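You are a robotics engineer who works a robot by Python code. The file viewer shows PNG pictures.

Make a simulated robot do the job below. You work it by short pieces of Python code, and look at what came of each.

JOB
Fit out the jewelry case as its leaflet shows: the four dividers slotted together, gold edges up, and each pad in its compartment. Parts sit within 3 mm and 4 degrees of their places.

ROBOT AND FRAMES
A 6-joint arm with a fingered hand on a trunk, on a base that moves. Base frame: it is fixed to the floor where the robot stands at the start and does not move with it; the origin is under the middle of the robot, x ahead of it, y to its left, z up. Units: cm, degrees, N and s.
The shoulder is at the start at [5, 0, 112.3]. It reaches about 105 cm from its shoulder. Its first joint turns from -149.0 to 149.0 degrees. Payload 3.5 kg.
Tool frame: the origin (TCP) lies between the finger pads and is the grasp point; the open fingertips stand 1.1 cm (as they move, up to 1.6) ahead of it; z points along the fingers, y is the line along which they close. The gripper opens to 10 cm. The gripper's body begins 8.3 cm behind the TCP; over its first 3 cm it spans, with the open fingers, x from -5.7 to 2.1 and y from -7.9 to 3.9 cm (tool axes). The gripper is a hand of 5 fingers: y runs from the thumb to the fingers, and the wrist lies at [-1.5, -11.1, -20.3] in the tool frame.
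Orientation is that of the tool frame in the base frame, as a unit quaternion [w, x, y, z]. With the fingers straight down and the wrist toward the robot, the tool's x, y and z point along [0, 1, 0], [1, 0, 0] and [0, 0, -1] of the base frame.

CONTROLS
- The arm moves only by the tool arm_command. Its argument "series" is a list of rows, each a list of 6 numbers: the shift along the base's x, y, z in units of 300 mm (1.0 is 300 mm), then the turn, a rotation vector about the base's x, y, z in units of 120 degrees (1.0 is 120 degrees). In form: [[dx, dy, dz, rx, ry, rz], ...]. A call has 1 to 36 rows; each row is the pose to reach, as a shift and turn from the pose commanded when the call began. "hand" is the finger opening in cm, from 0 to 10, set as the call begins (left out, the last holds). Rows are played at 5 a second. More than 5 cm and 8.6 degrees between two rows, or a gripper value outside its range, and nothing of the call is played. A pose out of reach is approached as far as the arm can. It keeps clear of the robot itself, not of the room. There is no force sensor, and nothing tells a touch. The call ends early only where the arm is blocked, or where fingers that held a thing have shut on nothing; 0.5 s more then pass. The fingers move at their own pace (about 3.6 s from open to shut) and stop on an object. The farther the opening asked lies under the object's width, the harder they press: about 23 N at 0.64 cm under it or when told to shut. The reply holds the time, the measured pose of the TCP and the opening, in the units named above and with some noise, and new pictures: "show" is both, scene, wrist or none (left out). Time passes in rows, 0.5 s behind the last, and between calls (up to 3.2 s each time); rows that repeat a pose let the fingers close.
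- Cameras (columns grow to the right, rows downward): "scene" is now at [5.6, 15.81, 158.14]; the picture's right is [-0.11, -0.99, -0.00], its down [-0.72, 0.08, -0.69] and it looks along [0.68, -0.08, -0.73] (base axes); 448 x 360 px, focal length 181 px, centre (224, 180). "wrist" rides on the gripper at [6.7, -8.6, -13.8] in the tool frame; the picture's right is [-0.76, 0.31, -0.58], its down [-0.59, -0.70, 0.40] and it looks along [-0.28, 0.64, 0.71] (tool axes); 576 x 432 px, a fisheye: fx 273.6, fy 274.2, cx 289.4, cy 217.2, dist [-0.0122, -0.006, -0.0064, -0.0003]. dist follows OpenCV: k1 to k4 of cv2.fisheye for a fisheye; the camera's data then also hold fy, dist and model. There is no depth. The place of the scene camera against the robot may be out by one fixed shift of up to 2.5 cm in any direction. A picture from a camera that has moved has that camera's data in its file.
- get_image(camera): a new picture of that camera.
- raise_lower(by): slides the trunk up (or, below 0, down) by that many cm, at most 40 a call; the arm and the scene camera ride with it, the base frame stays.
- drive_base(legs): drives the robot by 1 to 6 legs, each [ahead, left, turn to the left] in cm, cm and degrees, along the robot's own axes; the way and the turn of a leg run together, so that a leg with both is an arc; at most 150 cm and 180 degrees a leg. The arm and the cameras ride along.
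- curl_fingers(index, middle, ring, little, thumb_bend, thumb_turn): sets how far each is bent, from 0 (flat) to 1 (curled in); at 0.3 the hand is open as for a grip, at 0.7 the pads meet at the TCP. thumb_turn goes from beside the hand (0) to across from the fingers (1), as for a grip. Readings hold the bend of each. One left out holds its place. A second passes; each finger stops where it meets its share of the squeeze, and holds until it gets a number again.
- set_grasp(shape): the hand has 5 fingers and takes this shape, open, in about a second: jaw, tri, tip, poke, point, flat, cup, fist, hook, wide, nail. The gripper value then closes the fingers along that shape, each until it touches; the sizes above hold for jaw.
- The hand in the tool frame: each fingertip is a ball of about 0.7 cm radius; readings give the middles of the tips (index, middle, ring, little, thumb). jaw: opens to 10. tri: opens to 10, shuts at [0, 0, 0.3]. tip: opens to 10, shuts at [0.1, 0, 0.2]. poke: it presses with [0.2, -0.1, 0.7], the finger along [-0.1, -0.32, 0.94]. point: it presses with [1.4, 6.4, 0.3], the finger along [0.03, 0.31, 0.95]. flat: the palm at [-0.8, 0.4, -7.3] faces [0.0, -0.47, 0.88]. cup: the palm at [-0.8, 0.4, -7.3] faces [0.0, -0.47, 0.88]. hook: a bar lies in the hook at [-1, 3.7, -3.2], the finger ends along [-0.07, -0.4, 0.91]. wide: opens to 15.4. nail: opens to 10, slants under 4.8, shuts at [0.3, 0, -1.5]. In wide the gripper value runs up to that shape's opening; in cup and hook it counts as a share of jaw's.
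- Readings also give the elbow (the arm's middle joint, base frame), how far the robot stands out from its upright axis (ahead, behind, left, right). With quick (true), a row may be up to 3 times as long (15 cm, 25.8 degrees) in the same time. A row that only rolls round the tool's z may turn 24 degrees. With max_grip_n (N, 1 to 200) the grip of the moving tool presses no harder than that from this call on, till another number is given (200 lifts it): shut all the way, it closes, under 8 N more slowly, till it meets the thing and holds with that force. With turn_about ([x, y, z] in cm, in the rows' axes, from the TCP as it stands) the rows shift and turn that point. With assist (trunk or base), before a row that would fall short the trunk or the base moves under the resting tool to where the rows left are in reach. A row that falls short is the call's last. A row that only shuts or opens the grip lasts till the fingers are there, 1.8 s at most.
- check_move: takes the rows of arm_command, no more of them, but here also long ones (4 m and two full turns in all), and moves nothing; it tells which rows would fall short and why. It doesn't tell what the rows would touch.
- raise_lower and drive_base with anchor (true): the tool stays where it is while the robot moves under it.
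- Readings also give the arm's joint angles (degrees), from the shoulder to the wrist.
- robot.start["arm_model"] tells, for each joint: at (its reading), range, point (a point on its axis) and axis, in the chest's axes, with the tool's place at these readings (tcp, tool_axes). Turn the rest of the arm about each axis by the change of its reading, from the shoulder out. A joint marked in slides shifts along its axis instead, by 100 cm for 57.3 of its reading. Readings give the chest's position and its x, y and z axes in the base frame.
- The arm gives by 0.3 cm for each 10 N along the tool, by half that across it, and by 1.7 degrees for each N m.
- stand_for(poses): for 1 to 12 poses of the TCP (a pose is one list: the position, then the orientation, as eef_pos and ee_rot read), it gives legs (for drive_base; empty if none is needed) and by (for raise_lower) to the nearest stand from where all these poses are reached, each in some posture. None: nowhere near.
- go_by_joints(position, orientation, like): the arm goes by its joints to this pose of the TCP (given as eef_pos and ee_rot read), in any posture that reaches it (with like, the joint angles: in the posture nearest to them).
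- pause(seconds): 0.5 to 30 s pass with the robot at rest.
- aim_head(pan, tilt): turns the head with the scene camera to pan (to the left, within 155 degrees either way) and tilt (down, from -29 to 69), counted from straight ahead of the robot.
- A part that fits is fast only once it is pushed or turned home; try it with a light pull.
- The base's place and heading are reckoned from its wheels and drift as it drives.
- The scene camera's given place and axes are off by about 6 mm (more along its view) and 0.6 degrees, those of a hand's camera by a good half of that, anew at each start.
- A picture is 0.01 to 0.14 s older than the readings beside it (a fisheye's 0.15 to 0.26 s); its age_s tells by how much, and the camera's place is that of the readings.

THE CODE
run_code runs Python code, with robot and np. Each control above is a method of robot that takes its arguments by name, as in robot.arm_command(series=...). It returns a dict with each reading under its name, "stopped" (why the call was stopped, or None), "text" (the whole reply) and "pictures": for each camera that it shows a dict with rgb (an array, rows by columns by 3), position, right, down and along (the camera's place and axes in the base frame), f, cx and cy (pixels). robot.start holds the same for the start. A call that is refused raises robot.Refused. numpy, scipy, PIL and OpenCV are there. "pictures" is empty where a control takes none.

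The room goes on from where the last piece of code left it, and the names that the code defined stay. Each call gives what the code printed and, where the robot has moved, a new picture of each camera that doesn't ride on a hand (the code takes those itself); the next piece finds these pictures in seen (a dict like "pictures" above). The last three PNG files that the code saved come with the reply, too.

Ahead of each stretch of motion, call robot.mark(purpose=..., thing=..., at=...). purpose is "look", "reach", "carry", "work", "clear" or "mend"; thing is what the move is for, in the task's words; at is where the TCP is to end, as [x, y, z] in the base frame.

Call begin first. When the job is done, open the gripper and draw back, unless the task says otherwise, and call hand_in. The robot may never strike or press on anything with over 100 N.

Request:
begin()

```text
The code runs in /workdir/runs/start0.
t: 0.0
eef_pos: [44.91, -44.75, 114.89]
ee_rot: [0.0, 0.707, 0.707, 0.0]
finger_gap: 9.97
shape: jaw
bend: [0.3, 0.3, 0.3, 0.3, 0.3, 0.98]
fingertips: [[0.58, 5.52, -0.05], [-1.08, 5.7, 0.45], [-2.79, 5.79, -0.02], [-4.27, 5.4, -2.06], [-0.05, -5.82, 0.21]]
joint angles: [58.0, 112.9, 0.0, 6.3, 30.7, -91.0, -51.4]
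elbow: [29.01, -38.13, 131.57]
trunk travel left (down, up): [-61.8, 9.2]
robot x, y, heading: [0.23, -0.24, 0.0]
stands out: [52.0, 31.0, 31.0, 51.4]
chest position: [-0.02, -0.11, 112.23]
chest axes: [[1.0, 0.0, -0.0002], [0.0, 1.0, 0.0004], [0.0002, -0.0004, 1.0]]
head pan, tilt: [-6.3, 46.5]
at 0 s; pictures: scene
```

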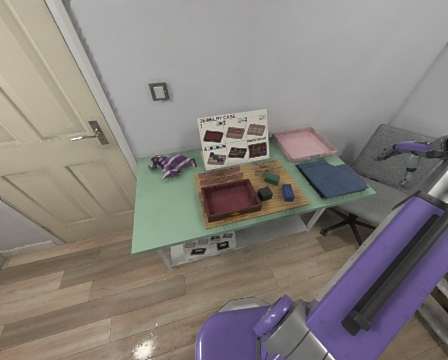

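```python
from PIL import Image
import cv2
print(robot.start.keys())
print(robot.start['arm_model'])
r=robot.get_image(camera='scene'); p=r['pictures']['scene']
print({k:v for k,v in p.items() if k!='rgb'})
im=Image.fromarray(p['rgb']); im.crop((170,95,330,245)).resize((1120,1050),Image.BICUBIC).save('a.png')
r=robot.get_image(camera='wrist'); w=r['pictures']['wrist']
print({k:v for k,v in w.items() if k!='rgb'})
Image.fromarray(w['rgb']).save('b.png')
```

```text
dict_keys(['stopped', 'text', 't', 'eef_pos', 'ee_rot', 'finger_gap', 'shape', 'bend', 'fingertips', 'joint angles', 'elbow', 'trunk travel left (down, up)', 'robot x, y, heading', 'stands out', 'chest position', 'chest axes', 'head pan, tilt', 'pictures', 'arm_model'])
{'at': [58.01, 112.92, 0.0, 6.31, 30.69, -90.99, -51.37], 'range': [[-147.0, 147.0], [38.0, 138.0], [0.0, 0.0], [0.0, 19.0], [-164.0, 164.0], [-115.0, 115.0], [-172.0, 172.0]], 'point': [[4.98, 0.04, -12.97], [4.98, 0.05, 0.03], [22.55, -28.07, 14.07], [28.89, -38.23, 19.14], [28.89, -38.23, 19.14], [33.77, -46.04, 23.04], [37.69, -46.04, 17.85]], 'axis': [[0.0002, -0.0004, -1.0], [-0.8481, -0.5298, 0.0001], [0.0, 0.0, 0.0], [0.4879, -0.781, 0.3899], [0.4879, -0.781, 0.3899], [-0.6239, -0.6244, -0.4699], [0.6019, -0.0005, -0.7986]], 'slides': [False, False, False, True, False, False, False], 'tcp': [44.9, -44.55, 2.74], 'tool_axes': [[0.0001, 1.0, -0.0005], [1.0, -0.0001, 0.0001], [0.0001, -0.0005, -1.0]]}
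{'position': array([  5.6 ,  15.81, 158.14]), 'right': array([-1.101e-01, -9.939e-01, -4.000e-04]), 'down': array([-0.7208,  0.0801, -0.6885]), 'along': array([ 0.6843, -0.0755, -0.7253]), 'f': 180.7, 'cx': 224.0, 'cy': 180.0, 'age_s': 0.037}
{'position': array([ 36.38, -38.01, 128.69]), 'right': array([ 0.3073, -0.7563,  0.5775]), 'down': array([-0.703 , -0.5894, -0.3978]), 'along': array([ 0.6413, -0.2838, -0.7129]), 'f': 273.6, 'cx': 289.4, 'cy': 217.2, 'fy': 274.2, 'dist': array([-0.0122, -0.006 , -0.0064, -0.0003]), 'model': 'fisheye', 'age_s': 0.182}
at 0 s; pictures: a.png, b.png
```

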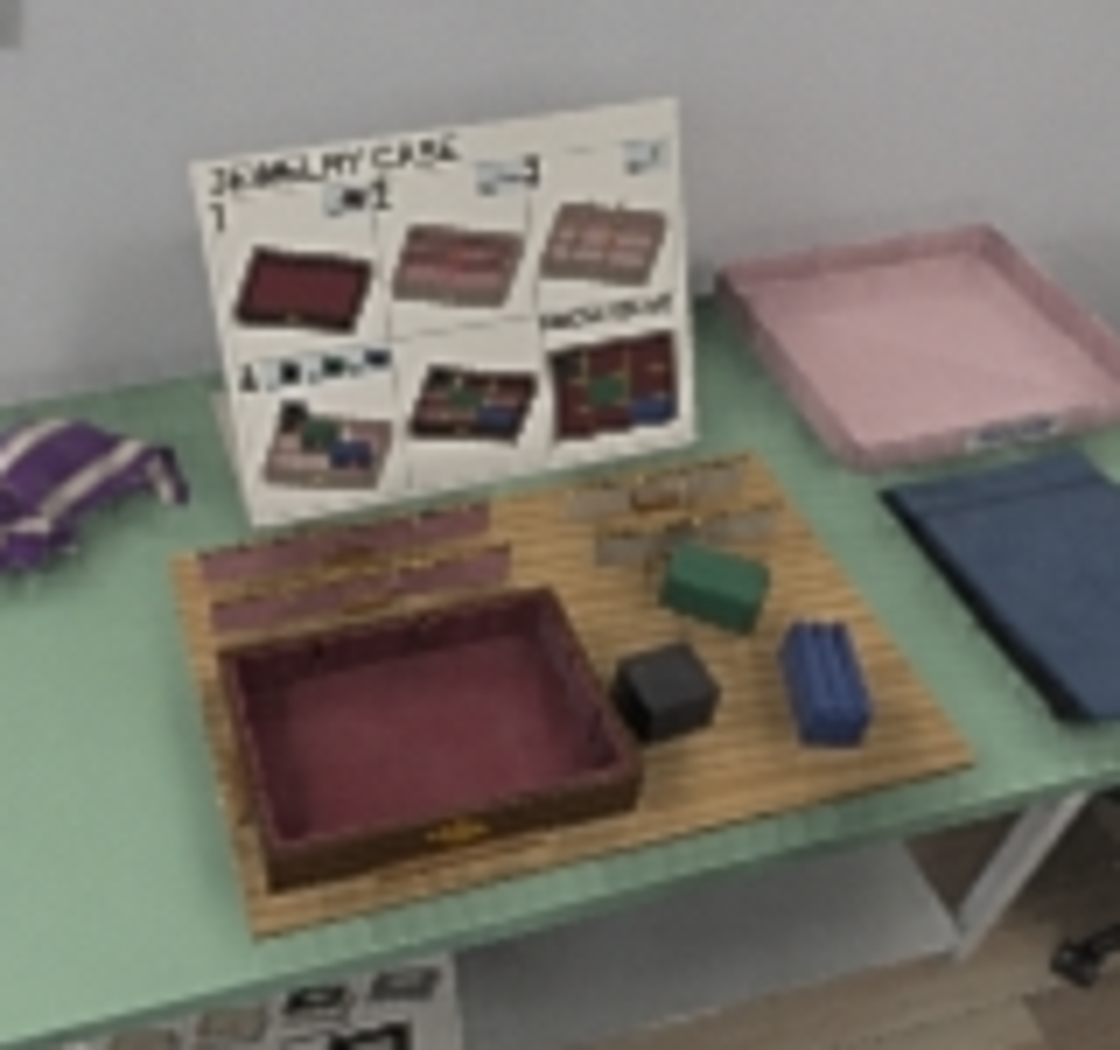

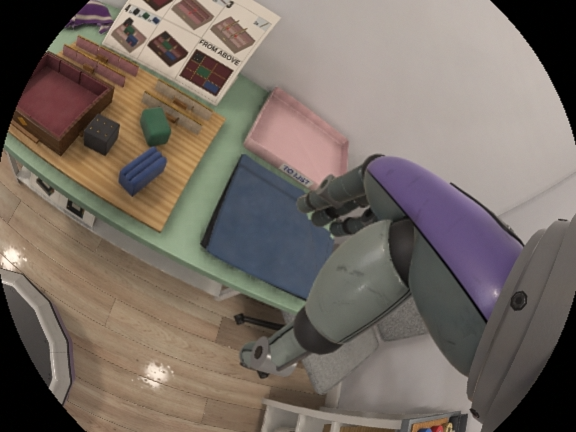

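```python
from scipy.spatial.transform import Rotation as Rot
def avg(cam,n=8):
    ims=[];
    for i in range(n):
        p=robot.get_image(camera=cam)['pictures'][cam]; ims.append(p['rgb'].astype(float))
    p=dict(p); p['rgb']=np.clip(np.mean(ims,0)+.5,0,255).astype(np.uint8); return p
def crop(p,box,s,name):
    im=Image.fromarray(p['rgb'] if isinstance(p,dict) else p).crop(box); im=im.resize((int(im.width*s),int(im.height*s)),Image.LANCZOS); im.save(name)
def axes(p): 
    M=np.array([p['right'],p['down'],p['along']]).T
    u,s,v=np.linalg.svd(M); return u@v
def ray(p,u,v):
    if 'dist' in p:
        x=(u-p['cx'])/p['f']; y=(v-p['cy'])/p['fy']; rd=np.hypot(x,y); th=rd; k=p['dist']
        for i in range(20): th=rd/(1+k[0]*th**2+k[1]*th**4+k[2]*th**6+k[3]*th**8)
        d=np.array([x/rd*np.sin(th),y/rd*np.sin(th),np.cos(th)])
    else:
        d=np.array([(u-p['cx'])/p['f'],(v-p['cy'])/p['f'],1]); d/=np.linalg.norm(d)
    return axes(p)@d
def proj(p,P):
    P=np.asarray(P,float); c=(P-p['position'])@axes(p)
    x,y,z=c[...,0],c[...,1],c[...,2]
    if 'dist' in p:
        r=np.hypot(x,y)+1e-12; th=np.arctan2(r,z); k=p['dist']; td=th*(1+k[0]*th**2+k[1]*th**4+k[2]*th**6+k[3]*th**8)
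        return np.stack([p['cx']+p['f']*td*x/r,p['cy']+p['fy']*td*y/r],-1)
    return np.stack([p['cx']+p['f']*x/z,p['cy']+p['f']*y/z],-1)
def onz(p,u,v,z):
    d=ray(p,u,v); return p['position']+d*(z-p['position'][2])/d[2]
def tri(obs):
    A=np.zeros((3,3));b=np.zeros(3)
    for p,u,v in obs:
        d=ray(p,u,v);M=np.eye(3)-np.outer(d,d);A+=M;b+=M@p['position']
    X=np.linalg.solve(A,b); return X,[np.round(proj(p,X)-[u,v],1) for p,u,v in obs]
S0=avg('scene',12); W0=avg('wrist',12)
crop(S0,(180,100,320,240),8,'a.png'); crop(W0,(0,0,290,240),4,'b.png')
```

```text
at 0 s; pictures: a.png, b.png
```

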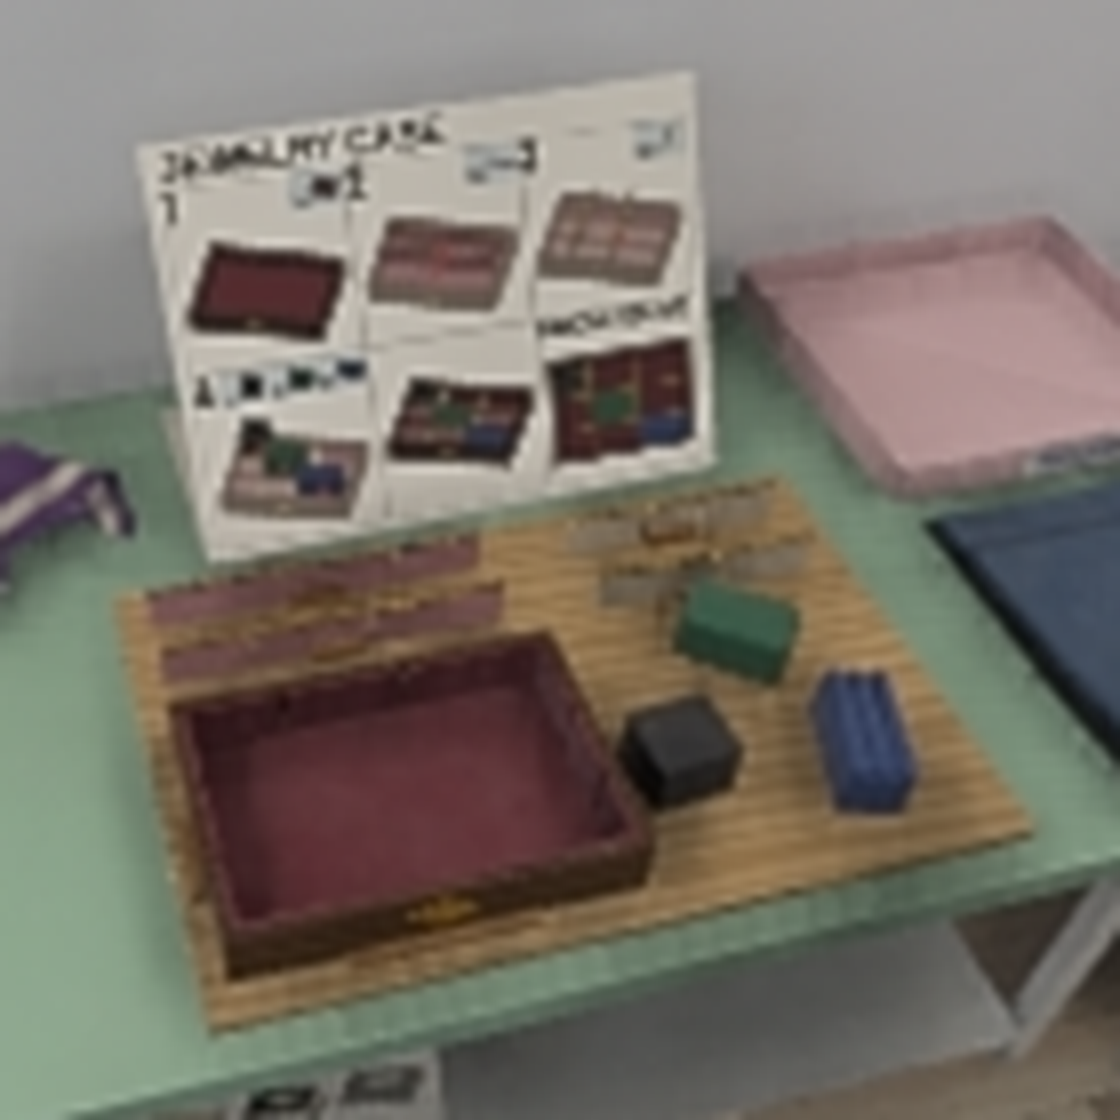

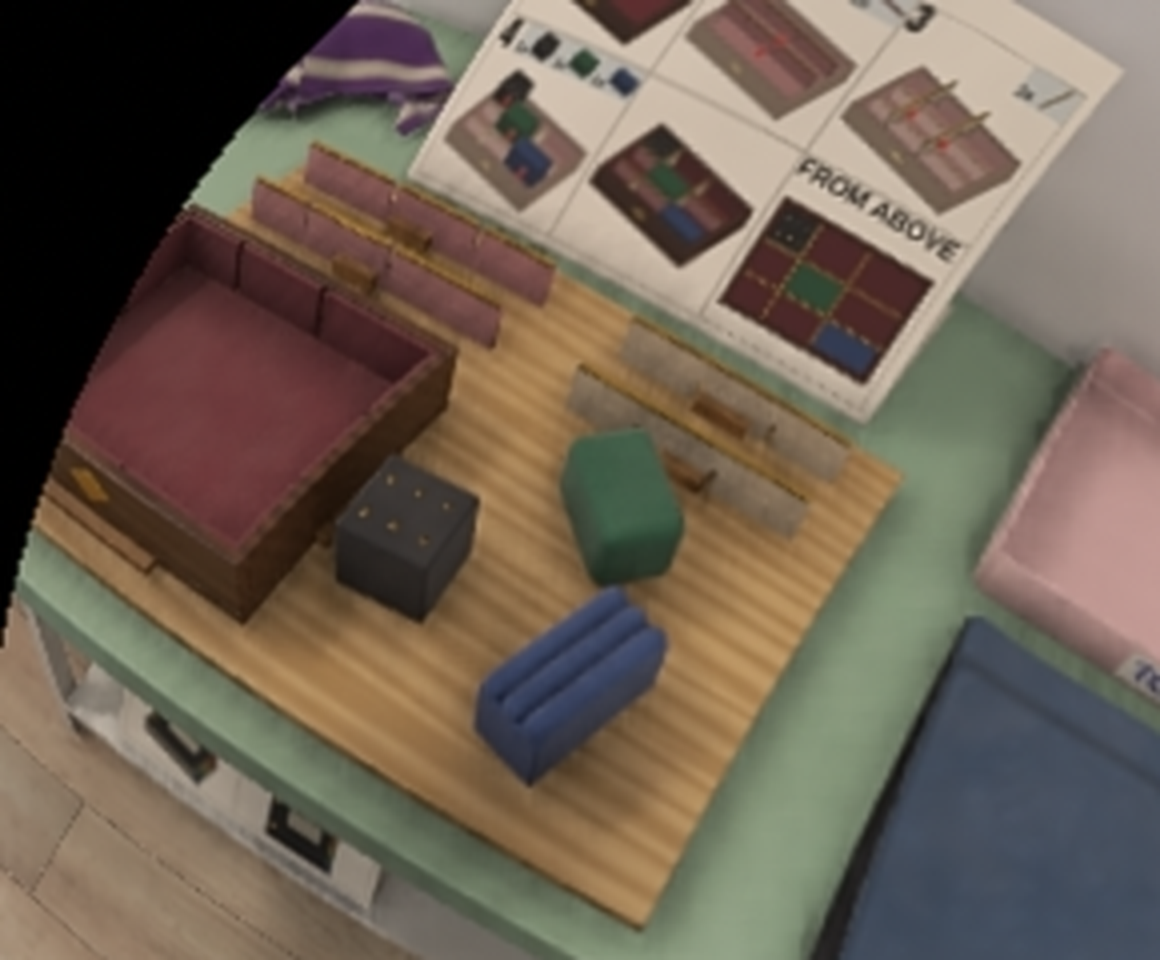

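```python
np.set_printoptions(precision=2,suppress=True)
pts={'matFR':((1035,830),(643,925)),'matBR':((785,477),(903,472)),'cFR':((655,845),(238,562)),'cBR':((550,630),(458,350)),'cBL':((168,705),(188,207)),'cFRb':((647,883),(243,622)),'lTR':((692,70),(1125,70)),'lBR':((718,462),(865,422)),'lBL':((210,560),(408,175)),
'L1R':((502,585),(502,310)),'L1L':((160,645),(257,178)),'L2R':((480,535),(556,266)),'L2L':((147,595),(312,144)),'S1L':((600,570),(580,367)),'S1R':((808,540),(808,500)),'S2L':((565,520),(632,320)),'S2R':((765,485),(853,445))}
for k,(a,b) in pts.items():
    print(k,*tri([(S0,180+a[0]/8,100+a[1]/8),(W0,b[0]/4,b[1]/4)]))
```

```text
matFR [ 56.82 -34.85  80.81] [array([-0.2, -0.4]), array([-0.4,  1.2])]
matBR [ 91.92 -29.2   81.94] [array([ 0. , -0.1]), array([-0.2,  0.3])]
cFR [55.36 -8.29 85.33] [array([-0.2, -0.5]), array([-0.6,  1.3])]
cBR [73.61 -5.59 85.5 ] [array([-0., -0.]), array([-0.1,  0.1])]
cBL [69.59 21.05 85.16] [array([0.1, 0.4]), array([ 0.5, -0.7])]
cFRb [55.28 -8.46 81.05] [array([-0.1, -0.2]), array([-0.2,  0.5])]
lTR [110.28 -21.97 107.27] [array([-0.2,  0.7]), array([ 1.4, -0.8])]
lBR [ 94.82 -24.57  81.25] [array([-0. ,  0.2]), array([ 0.4, -0.4])]
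lBL [88.97 17.82 79.86] [array([0. , 0.4]), array([ 0.5, -0.7])]
L1R [79.66 -3.43 84.02] [array([0. , 0.2]), array([ 0.3, -0.4])]
L1L [76.17 21.57 83.96] [array([0.1, 0.6]), array([ 0.7, -1. ])]
L2R [85.   -2.69 84.37] [array([0., 0.]), array([ 0., -0.])]
L2L [81.66 22.45 83.79] [array([0. , 0.3]), array([ 0.4, -0.5])]
S1L [ 79.64 -10.7   84.51] [array([0.1, 0.6]), array([ 0.9, -1.2])]
S1R [ 81.58 -27.01  84.66] [array([-0. , -0.2]), array([-0.3,  0.4])]
S2L [85.9  -9.47 84.06] [array([0. , 0.5]), array([ 0.7, -0.9])]
S2R [ 88.68 -26.06  84.02] [array([-0., -0.]), array([-0.,  0.])]
at 0 s; pictures: none, as the robot has not moved
```

```python
def rect(p,O,ex,ey,w,h,s):
    O=np.array(O,float);ex=np.array(ex,float);ey=np.array(ey,float)
    X,Y=np.meshgrid((np.arange(int(w*s))+.5)/s,(np.arange(int(h*s))+.5)/s)
    P=O+X[...,None]*ex+Y[...,None]*ey
    uv=proj(p,P).astype(np.float32)-.5
    return cv2.remap(p['rgb'],uv[...,0],uv[...,1],cv2.INTER_CUBIC)
def unit(v): v=np.array(v,float); return v/np.linalg.norm(v)
out=[]
for k in ['L1','L2','S1','S2']:
    a=onz(W0,*(np.array(pts[k+'L'][1])/4),84.3); b=onz(W0,*(np.array(pts[k+'R'][1])/4),84.3)
    print(k,a,b,np.linalg.norm(a-b)); e=unit(b-a)
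    out.append(rect(W0,a-e*2+[0,0,1],e,[0,0,-1],30,6,36))
Image.fromarray(np.vstack(out)).save('a.png')
BL=onz(W0,408/4,175/4,80.8);BR=onz(W0,865/4,422/4,80.8); ex=unit(BR-BL); up=np.array([110.28,-21.97,107.27])-[94.82,-24.57,81.25]; up=unit(up-ex*(up@ex))
Image.fromarray(rect(W0,BL+up*31,ex,-up,44,32,26)).save('b.png')
```

```text
L1 [75.45 20.82 84.3 ] [79.21 -3.72 84.3 ] 24.822881874212555
L2 [80.91 21.59 84.3 ] [85.07 -2.64 84.3 ] 24.587701773950652
S1 [ 79.38 -10.73  84.3 ] [ 82.11 -26.9   84.3 ] 16.397028953549867
S2 [85.22 -9.75 84.3 ] [ 88.36 -26.14  84.3 ] 16.687737967141118
at 0 s; pictures: a.png, b.png
```

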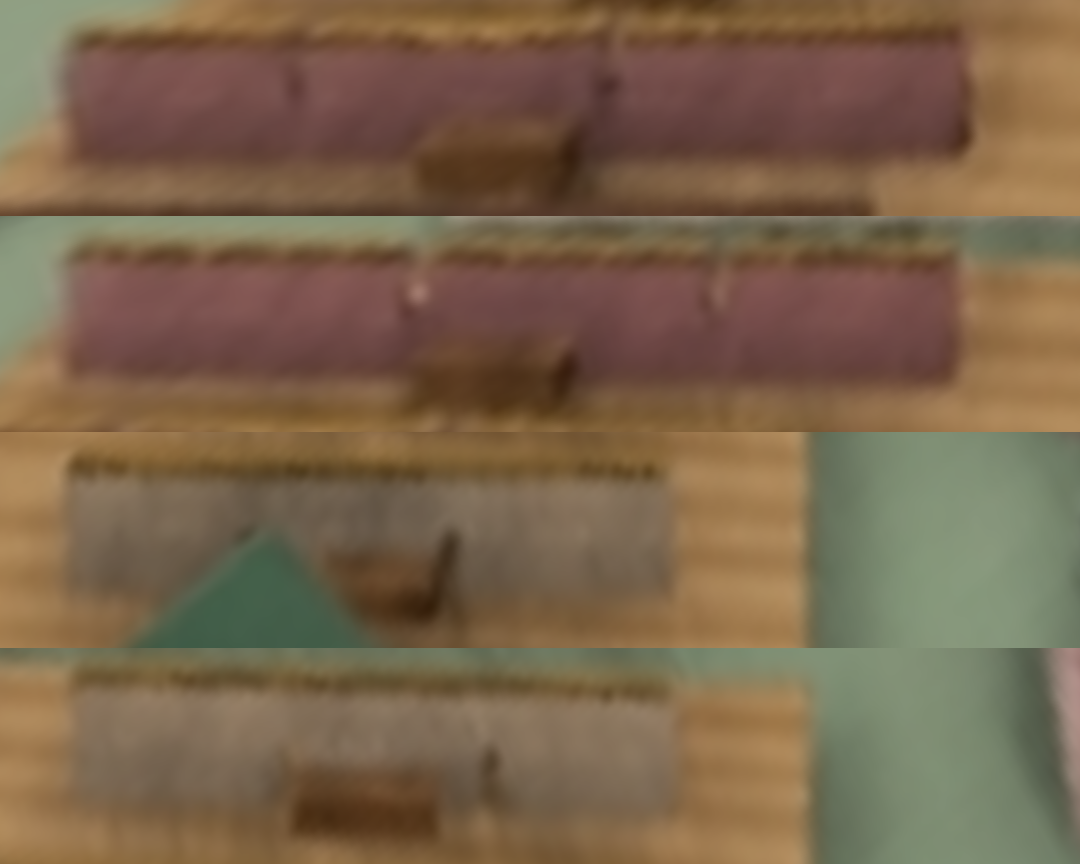

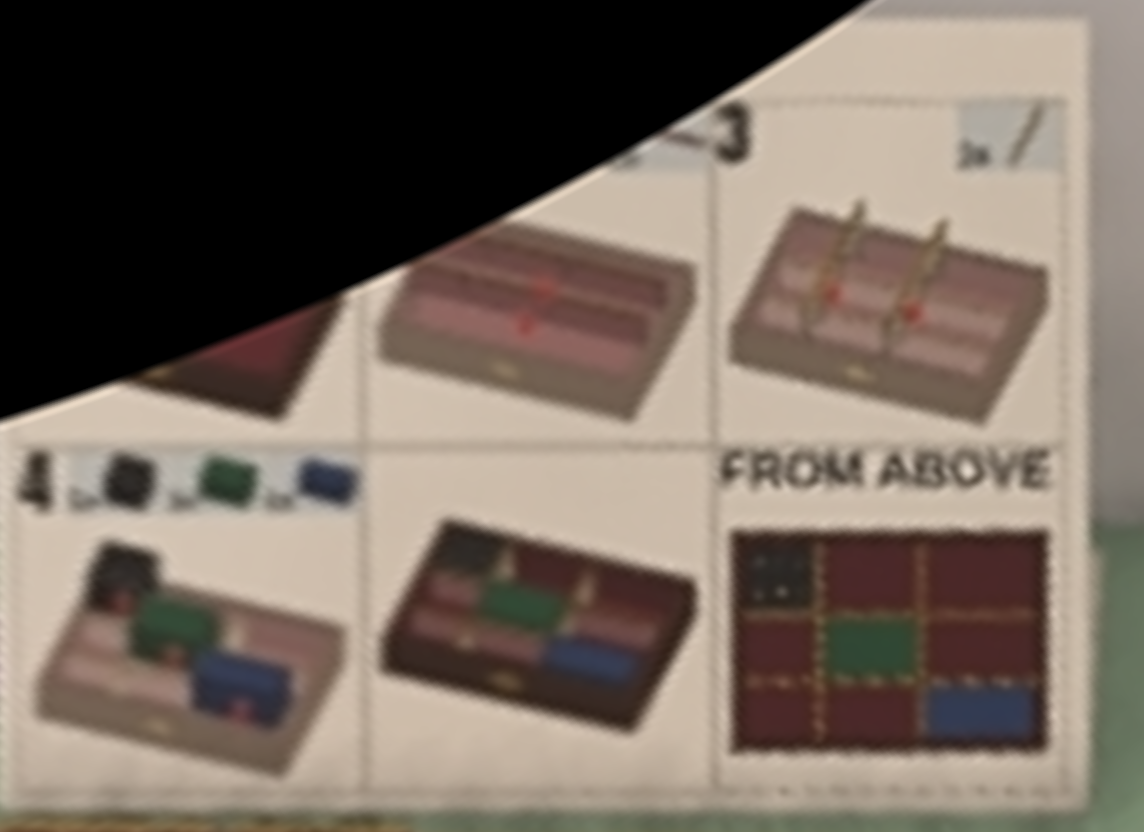

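```python
from scipy.optimize import least_squares
AM=robot.start['arm_model']
def fk(q):
    T=np.array(AM['tcp'],float); R=np.array(AM['tool_axes'],float).T
    for i in range(6,-1,-1):
        ax=np.array(AM['axis'][i],float); d=q[i]-AM['at'][i]
        if np.linalg.norm(ax)<.1: continue
        if AM['slides'][i]: T=T+ax*d*100/57.3
        else:
            r=Rot.from_rotvec(unit(ax)*np.radians(d)).as_matrix(); P=np.array(AM['point'][i]); T=P+r@(T-P); R=r@R
    return T,R
R0=np.array([[0,1,0],[1,0,0],[0,0,-1.]]).T
def Rz(a): return Rot.from_euler('z',a,degrees=True).as_matrix()
def RT(yaw): return Rz(yaw)@R0
def ik(P,R,chest,q0=None):
    idx=[0,1,3,4,5,6]
    def f(x):
        q=np.zeros(7);q[idx]=x;T,RR=fk(q)
        return np.r_[T+chest-P,30*Rot.from_matrix(RR@R.T).as_rotvec()]
    s=least_squares(f,q0 if q0 is not None else [0,90,8,0,-50,0]); return s.x
for chest in [(0,0,112.2),(0,-20,112.2),(0,-20,121),(0,-30,112.2),(0,-30,121),(8,-25,121)]:
    print(chest)
    for z in (84,92):
        q=None
        for yaw in range(8,189,10):
            q=ik(np.array([59.5,5.5,z]),RT(yaw),np.array(chest),q)
        print('  L2 place',z,q)
    print('  L2 pick',ik(np.array([83,9.5,84]),RT(8),np.array(chest)))
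    for sg in (1,-1):
        q=None
        for yaw in range(0,91,10): q=ik(np.array([62,12,84]),RT(8+sg*yaw),np.array(chest),q)
        print('  S place',sg,q)
    print('  blue',ik(np.array([65,-25,84]),RT(8),np.array(chest)),ik(np.array([58,-2,84]),RT(8),np.array(chest)))
for uv in [(132,252),(376,193)]: print(onz(S0,*uv,80))
```

```text
(0, 0, 112.2)
  L2 place 84 [  -7.39   83.13   10.52   -0.39 -120.14 -180.69]
  L2 place 92 [  -7.39   90.05   10.24   -0.42 -127.06 -180.75]
  L2 pick [ -5.45  83.29  11.45   2.15 -46.35  -3.49]
  S place 1 [  -1.09   82.46    7.21   36.74  -88.12 -100.02]
  S place -1 [-22.85  82.3    6.38 -35.58 -92.63 106.49]
  blue [ 29.71  82.01   5.28  26.94 -54.39 -48.16] [  6.87  79.42  -2.72  12.85 -44.09 -21.25]
(0, -20, 112.2)
  L2 place 84 [ -23.55   83.65   13.58   10.69 -119.2  -162.22]
  L2 place 92 [ -23.55   90.06   13.33   11.47 -125.49 -160.76]
  L2 pick [-21.45  83.73  14.13 -10.83 -48.02  18.13]
  S place 1 [-19.4   82.89   9.26  37.21 -77.48 -85.17]
  S place -1 [ -38.37   83.44   12.22  -32.05 -102.18  118.74]
  blue [  9.33  80.95   1.43  14.42 -46.15 -24.07] [-19.46  79.96  -1.45  -9.89 -43.95  16.37]
(0, -20, 121)
  L2 place 84 [ -23.56   76.79   14.44   10.09 -112.45 -163.59]
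  L2 place 92 [ -23.55   83.02   13.64   10.62 -118.58 -162.35]
  L2 pick [-21.46  76.96  14.98 -12.2  -41.38  20.06]
  S place 1 [-19.4   75.27  10.22  38.51 -71.46 -90.02]
  S place -1 [-38.38  76.36  13.11 -31.45 -96.16 122.52]
  blue [  9.32  71.44   2.64  17.35 -37.   -27.98] [-19.47  69.51  -0.12 -12.41 -33.7   19.6 ]
(0, -30, 112.2)
  L2 place 84 [ -30.5    84.03   16.18   15.16 -118.03 -154.45]
  L2 place 92 [ -30.49   90.05   15.94   16.13 -123.83 -152.56]
  L2 pick [-28.45  84.08  16.54 -15.91 -49.97  26.99]
  S place 1 [-27.41  83.31  11.53  36.43 -73.04 -78.32]
  S place -1 [ -44.33   84.02   15.99  -30.21 -105.74  123.66]
  blue [ -2.23  80.84   1.08   5.01 -44.1   -8.2 ] [-30.55  80.82   0.95 -18.22 -47.46  30.92]
(0, -30, 121)
  L2 place 84 [ -30.5    77.56   16.99   14.39 -111.77 -156.27]
  L2 place 92 [ -30.5    83.43   16.23   15.07 -117.45 -154.63]
  L2 pick [-28.45  77.66  17.34 -17.65 -43.82  29.53]
  S place 1 [-27.41  76.11  12.43  38.   -67.3  -82.95]
  S place -1 [ -44.34   77.52   16.8   -29.47 -100.1   126.98]
  blue [ -2.23  71.23   2.3    6.16 -34.53  -9.67] [-30.55  71.16   2.18 -21.79 -38.38  35.77]
(8, -25, 121)
  L2 place 84 [ -30.29   75.86   11.73   14.1  -110.17 -156.93]
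  L2 place 92 [ -30.28   82.51   10.87   14.82 -116.61 -155.13]
  L2 pick [-27.95  75.99  12.09 -17.81 -42.08  29.6 ]
  S place 1 [-26.67  73.97   7.22  38.62 -66.07 -85.  ]
  S place -1 [-46.08  75.85  11.68 -28.67 -99.47 129.3 ]
  blue [  4.27  67.95  -1.96  13.86 -32.36 -21.61] [-30.21  67.1   -2.87 -23.63 -34.51  37.91]
[41.03 51.97 80.  ]
[ 60.02 -75.5   80.  ]
at 0 s; pictures: none, as the robot has not moved
```

```python
print('caster',onz(S0,323,232,3),onz(W0,240,318,3))
print('table leg',onz(S0,307,231,0),onz(S0,170,268,0),onz(W0,218,298,0))
print('shelf',onz(W0,340,410,0),onz(W0,265,405,60),onz(W0,265,405,0))
a=rect(S0,[130,80,0],[0,-1,0],[-1,0,0],240,200,2.5); b=rect(W0,[130,80,0],[0,-1,0],[-1,0,0],240,200,2.5)
im=np.hstack([a,b]).copy()
for ox in (0,600):
    for c in [(0,0),(10,-46)]:
        cv2.circle(im,(int(ox+(80-c[1])*2.5),int((130-c[0])*2.5)),int(31*2.5),(255,0,0),1)
Image.fromarray(im).save('a.png')
a=rect(S0,[95,30,85.3],[0,-1,0],[-1,0,0],70,48,14); b=rect(W0,[95,30,85.3],[0,-1,0],[-1,0,0],70,48,14)
Image.fromarray(np.vstack([a,b])).save('b.png')
```

```text
caster [ 75.57 -84.47   3.  ] [ 75.88 -85.37   3.  ]
table leg [ 79.59 -71.78   0.  ] [60.21 54.66  0.  ] [ 79.96 -71.43   0.  ]
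shelf [  50.05 -172.82    0.  ] [ 37.95 -80.95  60.  ] [  39.33 -118.46    0.  ]
at 0 s; pictures: a.png, b.png
```

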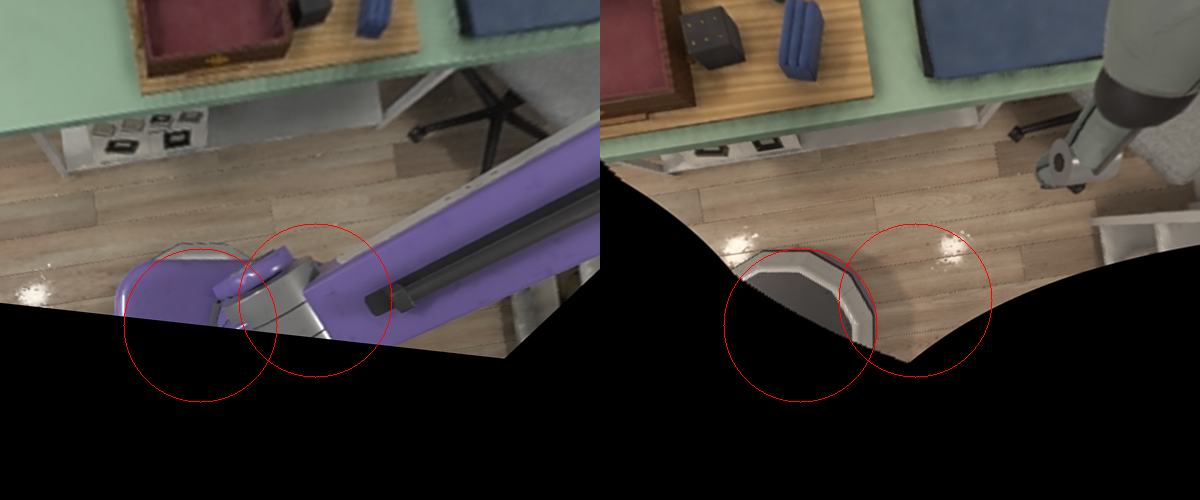

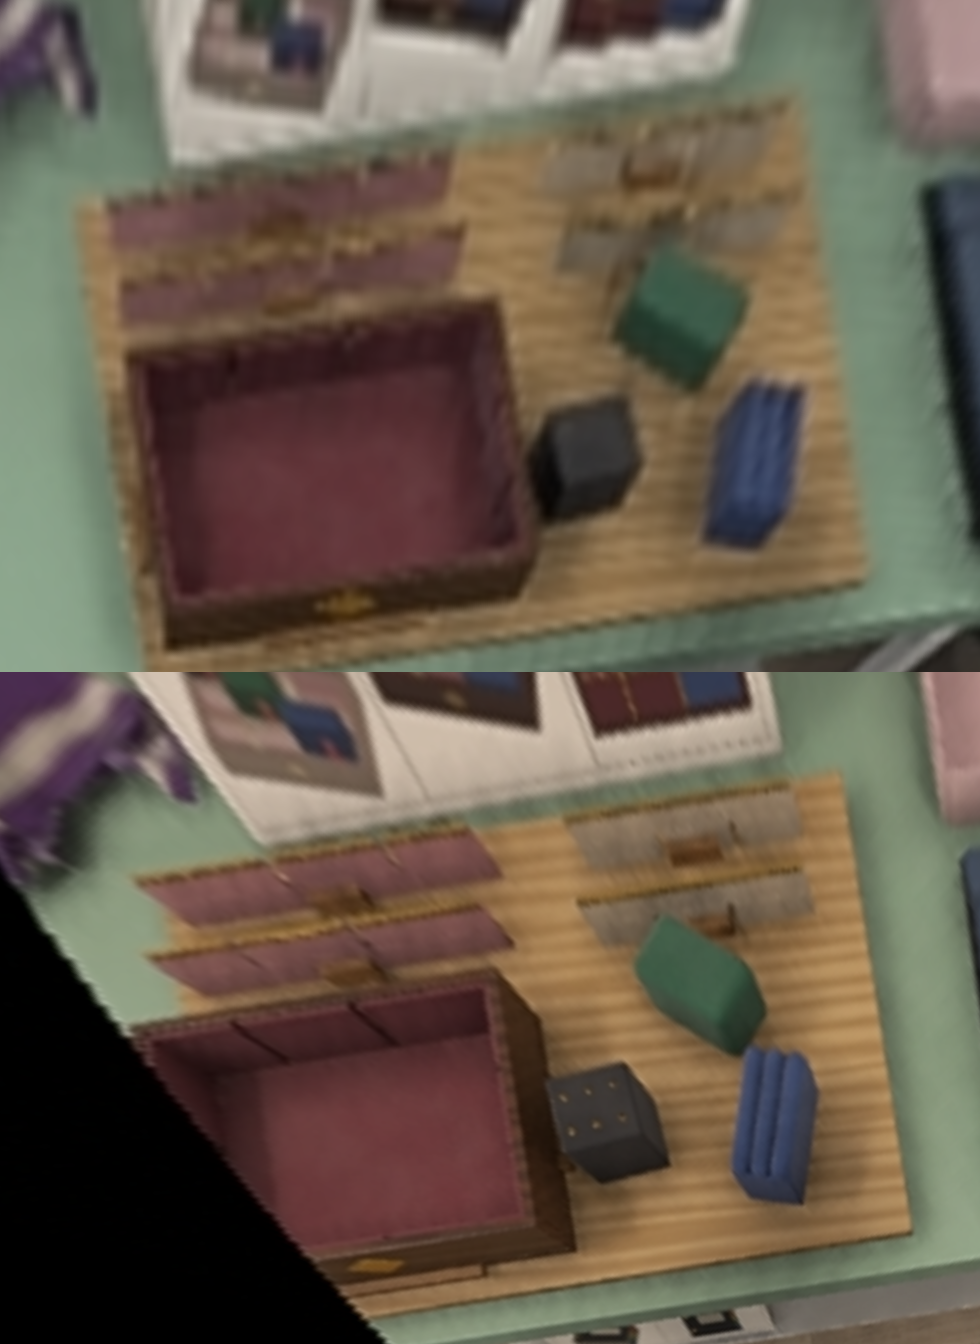

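```python
def quat(R): q=Rot.from_matrix(R).as_quat(); return [q[3],q[0],q[1],q[2]]
def Rq(q): return Rot.from_quat([q[1],q[2],q[3],q[0]]).as_matrix()
poses={'L1p':(77.5,8.7,84,9),'L1d':(65,6.6,85,9),'L2p':(83,9.5,84,9),'L2h':(59.5,5.8,90,189),'L2d':(59.5,5.8,84,189),'S1p':(81,-19,84,9),'S1d':(61.7,12,90,99),'S2p':(87,-18,84,9),'S2d':(63,3.7,84,-81),'S2h':(63,3.7,91,-81),'Kp':(64.5,-12.5,85,14),'Kd':(66.5,16,85,9),'Gp':(74,-19,85,-35),'Gd':(61.7,8,91,9),'Bp':(64.5,-25,85,90),'Bd':(58.3,-2,91,9)}
def chk(bx,by,hd,zc=121.2):
    print(bx,by,hd)
    for k,(x,y,z,yaw) in poses.items():
        P=Rz(-hd)@(np.array([x-bx,y-by,z])); q=None
        for yy in np.linspace(0,yaw-hd,6): q=ik(P,RT(yy),np.array([0,0,zc]),q)
        print('  ',k,q)
chk(8,-46,50)
print(robot.stand_for(poses=[list(map(float,[x,y,z]+quat(RT(yaw)))) for k,(x,y,z,yaw) in poses.items() if k in('L1d','L2p','L2h','L2d','S1d','S2p','S2d','S2h','Kp','Bp','Bd')]))
```

```text
8 -46 50
   L1p [  9.4   76.97  15.55 -25.42 -47.21  44.07]
   L1d [  3.42  75.73   9.56 -29.18 -48.79  51.79]
   L2p [ 11.59  77.73  18.21 -23.8  -47.02  40.99]
   L2h [   9.11   82.02   17.72   20.28 -113.29 -145.27]
   L2d [   9.11   77.76   18.32   19.71 -109.29 -146.83]
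   S1p [ 31.36  74.79   9.52  -9.28 -38.57  15.03]
   S1d [ 11.08  80.99  12.58  35.13 -65.08 -70.72]
   S2p [ 32.17  76.07  12.85  -8.29 -39.72  13.48]
   S2d [   0.66   77.21   16.34  -27.91 -101.73  130.61]
   S2h [   0.66   82.41   15.63  -28.52 -106.31  128.07]
   Kp [ 19.27  72.29   2.52 -16.45 -37.64  26.68]
   Kd [ -0.94  77.3   14.05 -30.54 -52.26  55.54]
   Gp [ 21.83  75.11   8.05 -37.38 -62.13  77.32]
   Gd [  0.29  80.83   8.21 -28.71 -54.72  52.07]
   Bp [ 43.72  73.87   5.4   38.63 -73.45 -94.97]
   Bd [  4.57  79.15   2.74 -27.24 -51.26  48.39]
{'stopped': None, 'text': 'legs: None\nby: None', 'legs': None, 'by': None, 'pictures': {}}
at 0 s; pictures: scene
```

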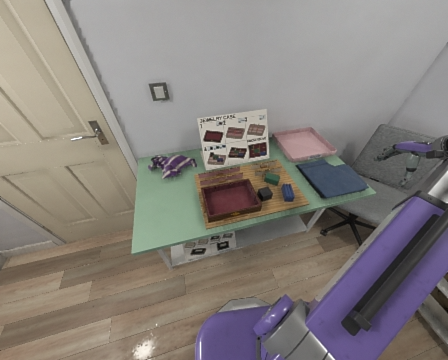

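```python
def P7(k): x,y,z,yaw=poses[k]; return list(map(float,[x,y,z]+quat(RT(yaw))))
for ks in (['L2h'],['L2d'],['L2h','L2d'],['L2p','L2h','L2d']):
    print(ks,robot.stand_for(poses=[P7(k) for k in ks])['text'])
P0=np.array(robot.start['eef_pos'])
def eqchk(bx,by,hd,dz,k):
    x,y,z,yaw=poses[k]; P=Rz(-hd)@np.array([x-bx,y-by,z-dz])
    rows=[[*((P-P0)*t/30),0,0,(yaw-hd)*t/120] for t in np.linspace(0,1,6)[1:]]
    print(k,robot.check_move(series=[list(map(float,r)) for r in rows])['text'])
for k in ['L2p','L2h','L2d','S2d','Kp','Bd']: eqchk(10,-46,50,9,k)
```

```text
['L2h'] legs: [[22.5, 37.5, 0.0]]
by: 0.0
['L2d'] legs: [[15.0, 22.5, 0.0]]
by: 0.0
['L2h', 'L2d'] legs: [[22.5, 37.5, 0.0]]
by: 0.0
['L2p', 'L2h', 'L2d'] legs: [[22.5, 37.5, 0.0]]
by: 0.0
L2p every row is in reach
fingertips at the last pose, as now bent (base frame): [[94.0, -23.3, 75.1], [93.0, -24.7, 74.7], [91.9, -25.9, 75.1], [90.6, -26.8, 77.2], [85.1, -16.3, 74.8]]
L2h would fall short: row 1, 2, 3, 4, 5 (row 1: the arm would meet the robot's body; short by 6.4 cm and 15.0 degrees; another posture of the arm reaches the last pose; with assist the robot looks for a place from which the rows are in reach)
fingertips at the last pose, as now bent (base frame): [[67.0, -1.3, 81.1], [67.9, 0.1, 80.7], [69.0, 1.4, 81.1], [70.3, 2.3, 83.2], [75.9, -8.3, 80.8]]
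L2d would fall short: row 1, 2, 3, 4, 5 (row 1: the arm would meet the robot's body; short by 6.6 cm and 15.0 degrees; another posture of the arm reaches the last pose; with assist the robot looks for a place from which the rows are in reach)
fingertips at the last pose, as now bent (base frame): [[67.0, -1.3, 75.1], [67.9, 0.1, 74.7], [69.0, 1.4, 75.1], [70.3, 2.3, 77.2], [75.9, -8.3, 74.8]]
S2d every row is in reach
fingertips at the last pose, as now bent (base frame): [[69.0, -13.0, 75.1], [67.6, -12.1, 74.7], [66.3, -11.0, 75.1], [65.4, -9.7, 77.2], [76.0, -4.1, 74.8]]
Kp would fall short: row 3, 4, 5 (row 3: joint 3 at its end (1 is at the shoulder); short by 6.1 cm and 5.0 degrees; another posture of the arm reaches the last pose; with assist the robot looks for a place from which the rows are in reach)
fingertips at the last pose, as now bent (base frame): [[65.5, -22.8, 76.1], [64.7, -24.3, 75.7], [63.7, -25.7, 76.1], [62.5, -26.7, 78.2], [56.0, -16.7, 75.8]]
Bd would fall short: row 2, 3, 4, 5 (row 2: joint 3 at its end (1 is at the shoulder); short by 1.2 cm and 1.0 degrees; another posture of the arm reaches the last pose; with assist the robot looks for a place from which the rows are in reach)
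fingertips at the last pose, as now bent (base frame): [[69.3, -11.7, 82.1], [68.3, -13.1, 81.7], [67.2, -14.4, 82.1], [65.9, -15.3, 84.2], [60.4, -4.8, 81.8]]
at 0 s; pictures: scene
```

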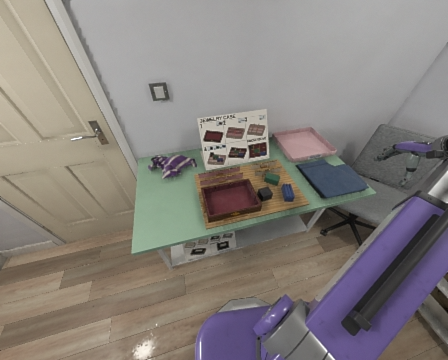

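```python
import re
def yawlim(z,sg,dist=68):
    # wrist centre fixed on the arm's azimuth -45; hand turns about it
    az=-45; Wc=np.array([5+dist*np.cos(np.radians(az)),dist*np.sin(np.radians(az)),z+20.3])
    rels=[0,30,60]+list(range(70,181,5))
    rows=[]
    for rel in rels:
        yaw=az+sg*rel; P=Wc-RT(yaw)@np.array([-1.5,-11.1,-20.3]); rows.append([*((P-P0)/30),0,0,yaw/120])
    t=robot.check_move(series=[list(map(float,r)) for r in rows])['text'].split('\n')[0]
    m=re.search(r'\(row (\d+): ([^;]*);([^;]*)',t)
    return (rels[int(m.group(1))-1],m.group(2),m.group(3)) if m else t
for z in (75,81,85,90):
    for sg in (1,-1): print(z,sg,yawlim(z,sg))
```

```text
75 1 (175, 'joint 6 at its end (1 is at the shoulder)', ' short by 0.4 cm and 2.0 degrees')
75 -1 (175, 'joint 6 at its end (1 is at the shoulder)', ' short by 0.4 cm and 2.0 degrees')
81 1 (165, 'joint 5 at its end (1 is at the shoulder)', ' short by 0.6 cm and 3.0 degrees')
81 -1 (165, 'joint 5 at its end (1 is at the shoulder)', ' short by 0.5 cm and 3.0 degrees')
85 1 (155, 'joint 5 at its end (1 is at the shoulder)', ' short by 1.0 cm and 5.0 degrees')
85 -1 (155, 'joint 5 at its end (1 is at the shoulder)', ' short by 1.1 cm and 5.0 degrees')
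90 1 (145, 'joint 5 at its end (1 is at the shoulder)', ' short by 1.1 cm and 5.0 degrees')
90 -1 (145, 'joint 5 at its end (1 is at the shoulder)', ' short by 1.1 cm and 5.0 degrees')
at 0 s; pictures: scene
```

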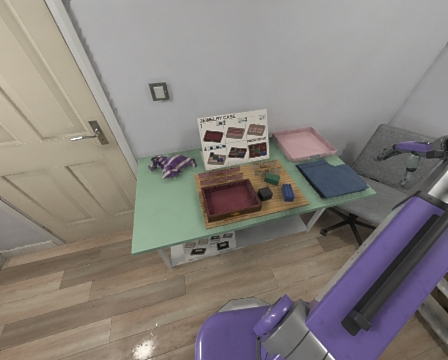

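```python
def eqchk(bx,by,hd,dz,k):
    x,y,z,yaw=poses[k] if isinstance(k,str) else k; P=Rz(-hd)@np.array([x-bx,y-by,z-dz])
    Pm=np.array([80,-20,85.]); rows=[[*((Pm-P0)/30),0,0,-20/120]]
    Wm=Pm+RT(-20)@np.array([-1.5,-11.1,-20.3]); We=P+RT(yaw-hd)@np.array([-1.5,-11.1,-20.3])
    for t in np.linspace(0,1,9)[1:]:
        yy=-20+(yaw-hd+20)*t; PP=Wm+(We-Wm)*t-RT(yy)@np.array([-1.5,-11.1,-20.3]); rows.append([*((PP-P0)/30),0,0,yy/120])
    print(k,robot.check_move(series=[list(map(float,r)) for r in rows])['text'].split('\n')[0])
for k in list(poses)+[(59.5,5.8,92,189),(65,6.6,84,189)]: eqchk(10,-46,50,9,k)
```

```text
L1p every row is in reach
L1d every row is in reach
L2p every row is in reach
L2h every row is in reach
L2d every row is in reach
S1p every row is in reach
S1d every row is in reach
S2p every row is in reach
S2d every row is in reach
S2h every row is in reach
Kp every row is in reach
Kd every row is in reach
Gp every row is in reach
Gd every row is in reach
Bp every row is in reach
Bd every row is in reach
(59.5, 5.8, 92, 189) every row is in reach
(65, 6.6, 84, 189) would fall short: row 9 (row 9: joint 3 at its end (1 is at the shoulder); short by 1.8 cm and 13.0 degrees; no clear posture reaches the last pose from here; it does with the base 10.0 cm ahead and 0.0 to the left; it does with the tool turned by [-20.0, -23.0, 0.0] degrees about the base axes; with assist the robot looks for a place from which the rows are in reach)
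at 0 s; pictures: scene
```

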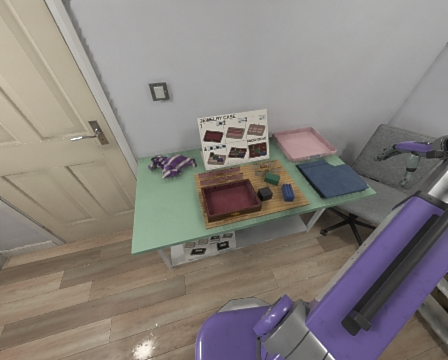

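```python
robot.mark(purpose='reach',thing='near long divider',at=[77.5,8.7,84.0])
r=robot.drive_base(legs=[[-9.2,-46.2,50]]); print(r['text'])
r=robot.raise_lower(by=9,anchor=True); print(r['text'])
def snap(n=8,cam='wrist'):
    ims=[];ps=[];Rs=[];E=[];Q=[];F=[];J=[];G=[]
    for i in range(n):
        r=robot.get_image(camera=cam); p=r['pictures'][cam]; ims.append(p['rgb'].astype(float)); ps.append(p['position']); Rs.append(axes(p))
        if 'eef_pos' in r: E.append(r['eef_pos']);Q.append(Rq(r['ee_rot']));F.append(r['fingertips']);J.append(r['joint angles']);G.append(r['finger_gap'])
    p=dict(p); p['f32']=np.mean(ims,0).astype(np.float32); p['rgb']=np.clip(p['f32']+.5,0,255).astype(np.uint8); p['position']=np.mean(ps,0); M=Rot.from_matrix(Rs).mean().as_matrix(); p['right'],p['down'],p['along']=M.T
    p['sd']=np.std(ps,0)
    if E: p['E']=np.mean(E,0);p['R']=Rot.from_matrix(Q).mean().as_matrix();p['tips']=np.mean(F,0);p['Esd']=np.std(E,0);p['J']=np.mean(J,0);p['gap']=np.mean(G)
    return p
W1=snap(); print({k:v for k,v in W1.items() if k not in('rgb','f32')})
crop(W1,(0,0,576,432),2,'a.png')
```

```text
t: 2.9
eef_pos: [74.08, -35.9, 114.88]
ee_rot: [0.001, 0.324, 0.946, 0.0]
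finger_gap: 9.97
shape: jaw
bend: [0.3, 0.3, 0.3, 0.3, 0.3, 0.98]
fingertips: [[0.58, 5.52, -0.05], [-1.08, 5.7, 0.45], [-2.79, 5.79, -0.02], [-4.27, 5.4, -2.06], [-0.05, -5.82, 0.21]]
joint angles: [58.0, 112.9, 0.0, 6.3, 30.7, -91.0, -51.4]
elbow: [59.21, -44.7, 131.38]
trunk travel left (down, up): [-61.8, 9.2]
robot x, y, heading: [11.35, -44.18, 52.4]
stands out: [52.0, 32.3, 31.4, 51.3]
chest position: [11.33, -44.16, 112.27]
chest axes: [[0.613, 0.7901, -0.0003], [-0.7901, 0.613, 0.0002], [0.0003, 0.0001, 1.0]]
head pan, tilt: [-6.3, 46.5]
t: 4.9
eef_pos: [74.2, -36.12, 114.83]
ee_rot: [0.001, 0.325, 0.946, 0.0]
finger_gap: 9.97
shape: jaw
bend: [0.3, 0.3, 0.3, 0.3, 0.3, 0.98]
fingertips: [[0.58, 5.52, -0.05], [-1.08, 5.7, 0.45], [-2.79, 5.79, -0.02], [-4.27, 5.4, -2.06], [-0.05, -5.82, 0.21]]
joint angles: [58.0, 104.5, 0.0, 4.6, 30.9, -83.7, -55.7]
elbow: [58.73, -44.57, 132.53]
trunk travel left (down, up): [-70.8, 0.2]
robot x, y, heading: [11.33, -44.16, 52.3]
stands out: [52.0, 32.3, 31.4, 51.3]
chest position: [11.37, -44.04, 121.06]
chest axes: [[0.6136, 0.7896, -0.0002], [-0.7896, 0.6136, 0.0004], [0.0004, -0.0001, 1.0]]
head pan, tilt: [-6.3, 46.5]
{'position': array([ 63.62, -38.72, 128.55]), 'right': array([ 0.79, -0.22,  0.58]), 'down': array([ 0.03, -0.92, -0.4 ]), 'along': array([ 0.62,  0.33, -0.71]), 'f': 273.6, 'cx': 289.4, 'cy': 217.2, 'fy': 274.2, 'dist': array([-0.01, -0.01, -0.01, -0.  ]), 'model': 'fisheye', 'age_s': 0.198, 'sd': array([0., 0., 0.])}
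at 5 s; pictures: scene, a.png
```

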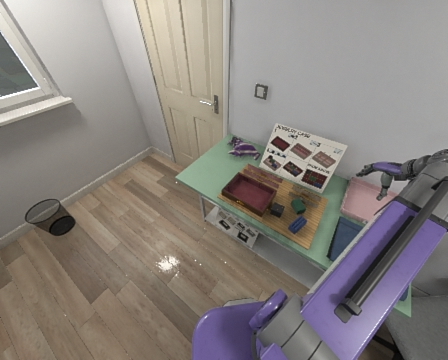

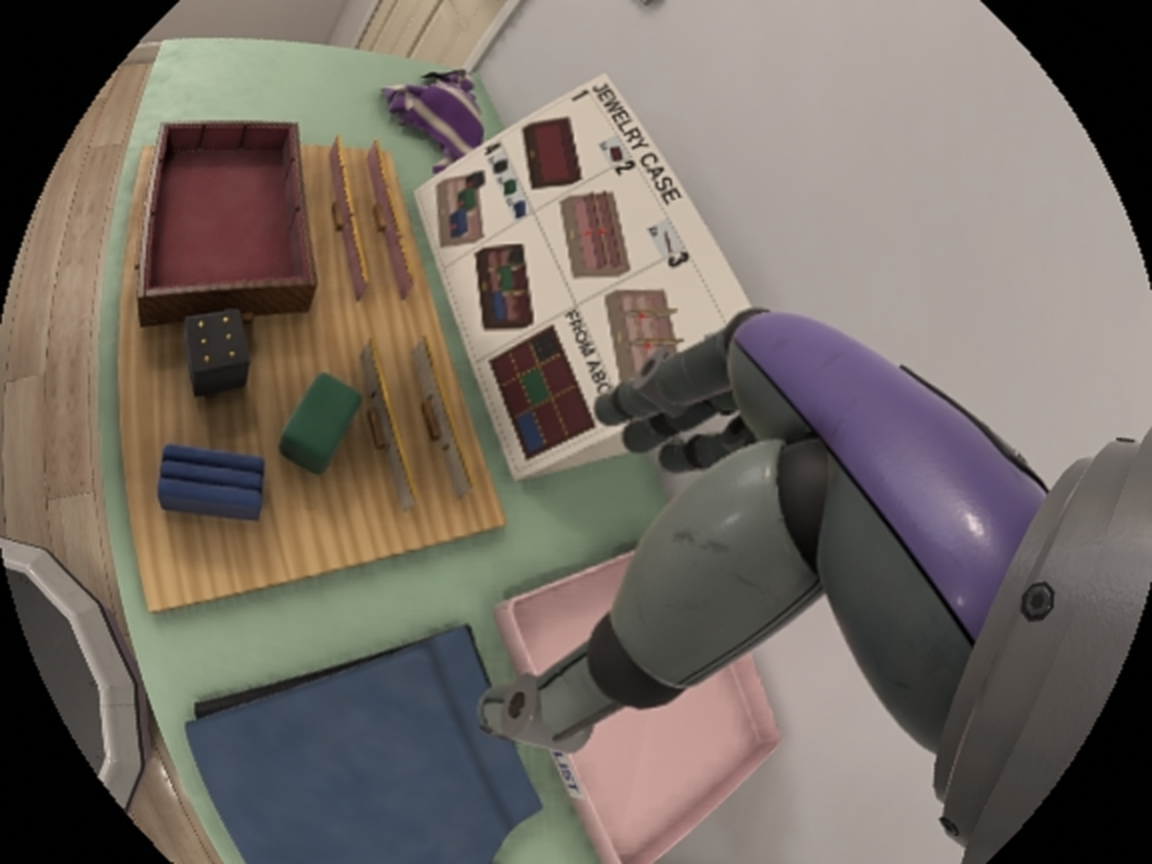

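```python
r=robot.get_image(camera='wrist'); print(r.keys(),r['text']); 
np.set_printoptions(precision=3,suppress=True)
print({k:v.tolist() for k,v in r['pictures']['wrist'].items() if k in('position','right','down','along')})
S1=snap(8,'scene')
BL=onz(W1,414/2,193/2,80.8);BR=onz(W1,516/2,478/2,80.8); ex=unit(BR-BL); up=unit(up-ex*(up@ex)); print(BL,BR)
Image.fromarray(rect(W1,BL+up*31,ex,-up,44,32,26)).save('b.png')
crop(W1,(55,50,255,275),5,'a.png')
for k,uv in {'cFL':(161,122),'cBL':(298,123),'cBR':(316,285),'cFR':(138,296),'L1L':(337,135),'L1R':(367,279),'L2L':(376,140),'L2R':(413,276),'S1L':(371,339),'S1R':(412,503),'S2L':(424,335),'S2R':(472,488)}.items(): print(k,onz(W1,uv[0]/2,uv[1]/2,85.3 if k[0]=='c' else 84.3))
```

```text
dict_keys(['stopped', 'text', 'taken', 'pictures']) taken
{'position': [63.62, -38.72, 128.55], 'right': [0.7864, -0.2215, 0.5766], 'down': [0.0332, -0.917, -0.3975], 'along': [0.6167, 0.3317, -0.7139]}
[86.207 18.594 80.8  ] [ 94.69 -22.03  80.8 ]
cFL [49.47  19.315 85.3  ]
cBL [67.794 22.73  85.3  ]
cBR [72.376 -3.692 85.3  ]
cFR [54.308 -6.879 85.3  ]
L1L [73.565 23.104 84.3  ]
L1R [78.215 -1.167 84.3  ]
L2L [79.181 23.897 84.3  ]
L2R [83.683  0.285 84.3  ]
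S1L [78.435 -8.765 84.3  ]
S1R [ 80.975 -25.529  84.3  ]
S2L [84.352 -7.53  84.3  ]
S2R [ 87.279 -24.211  84.3  ]
at 5 s; pictures: b.png, a.png
```

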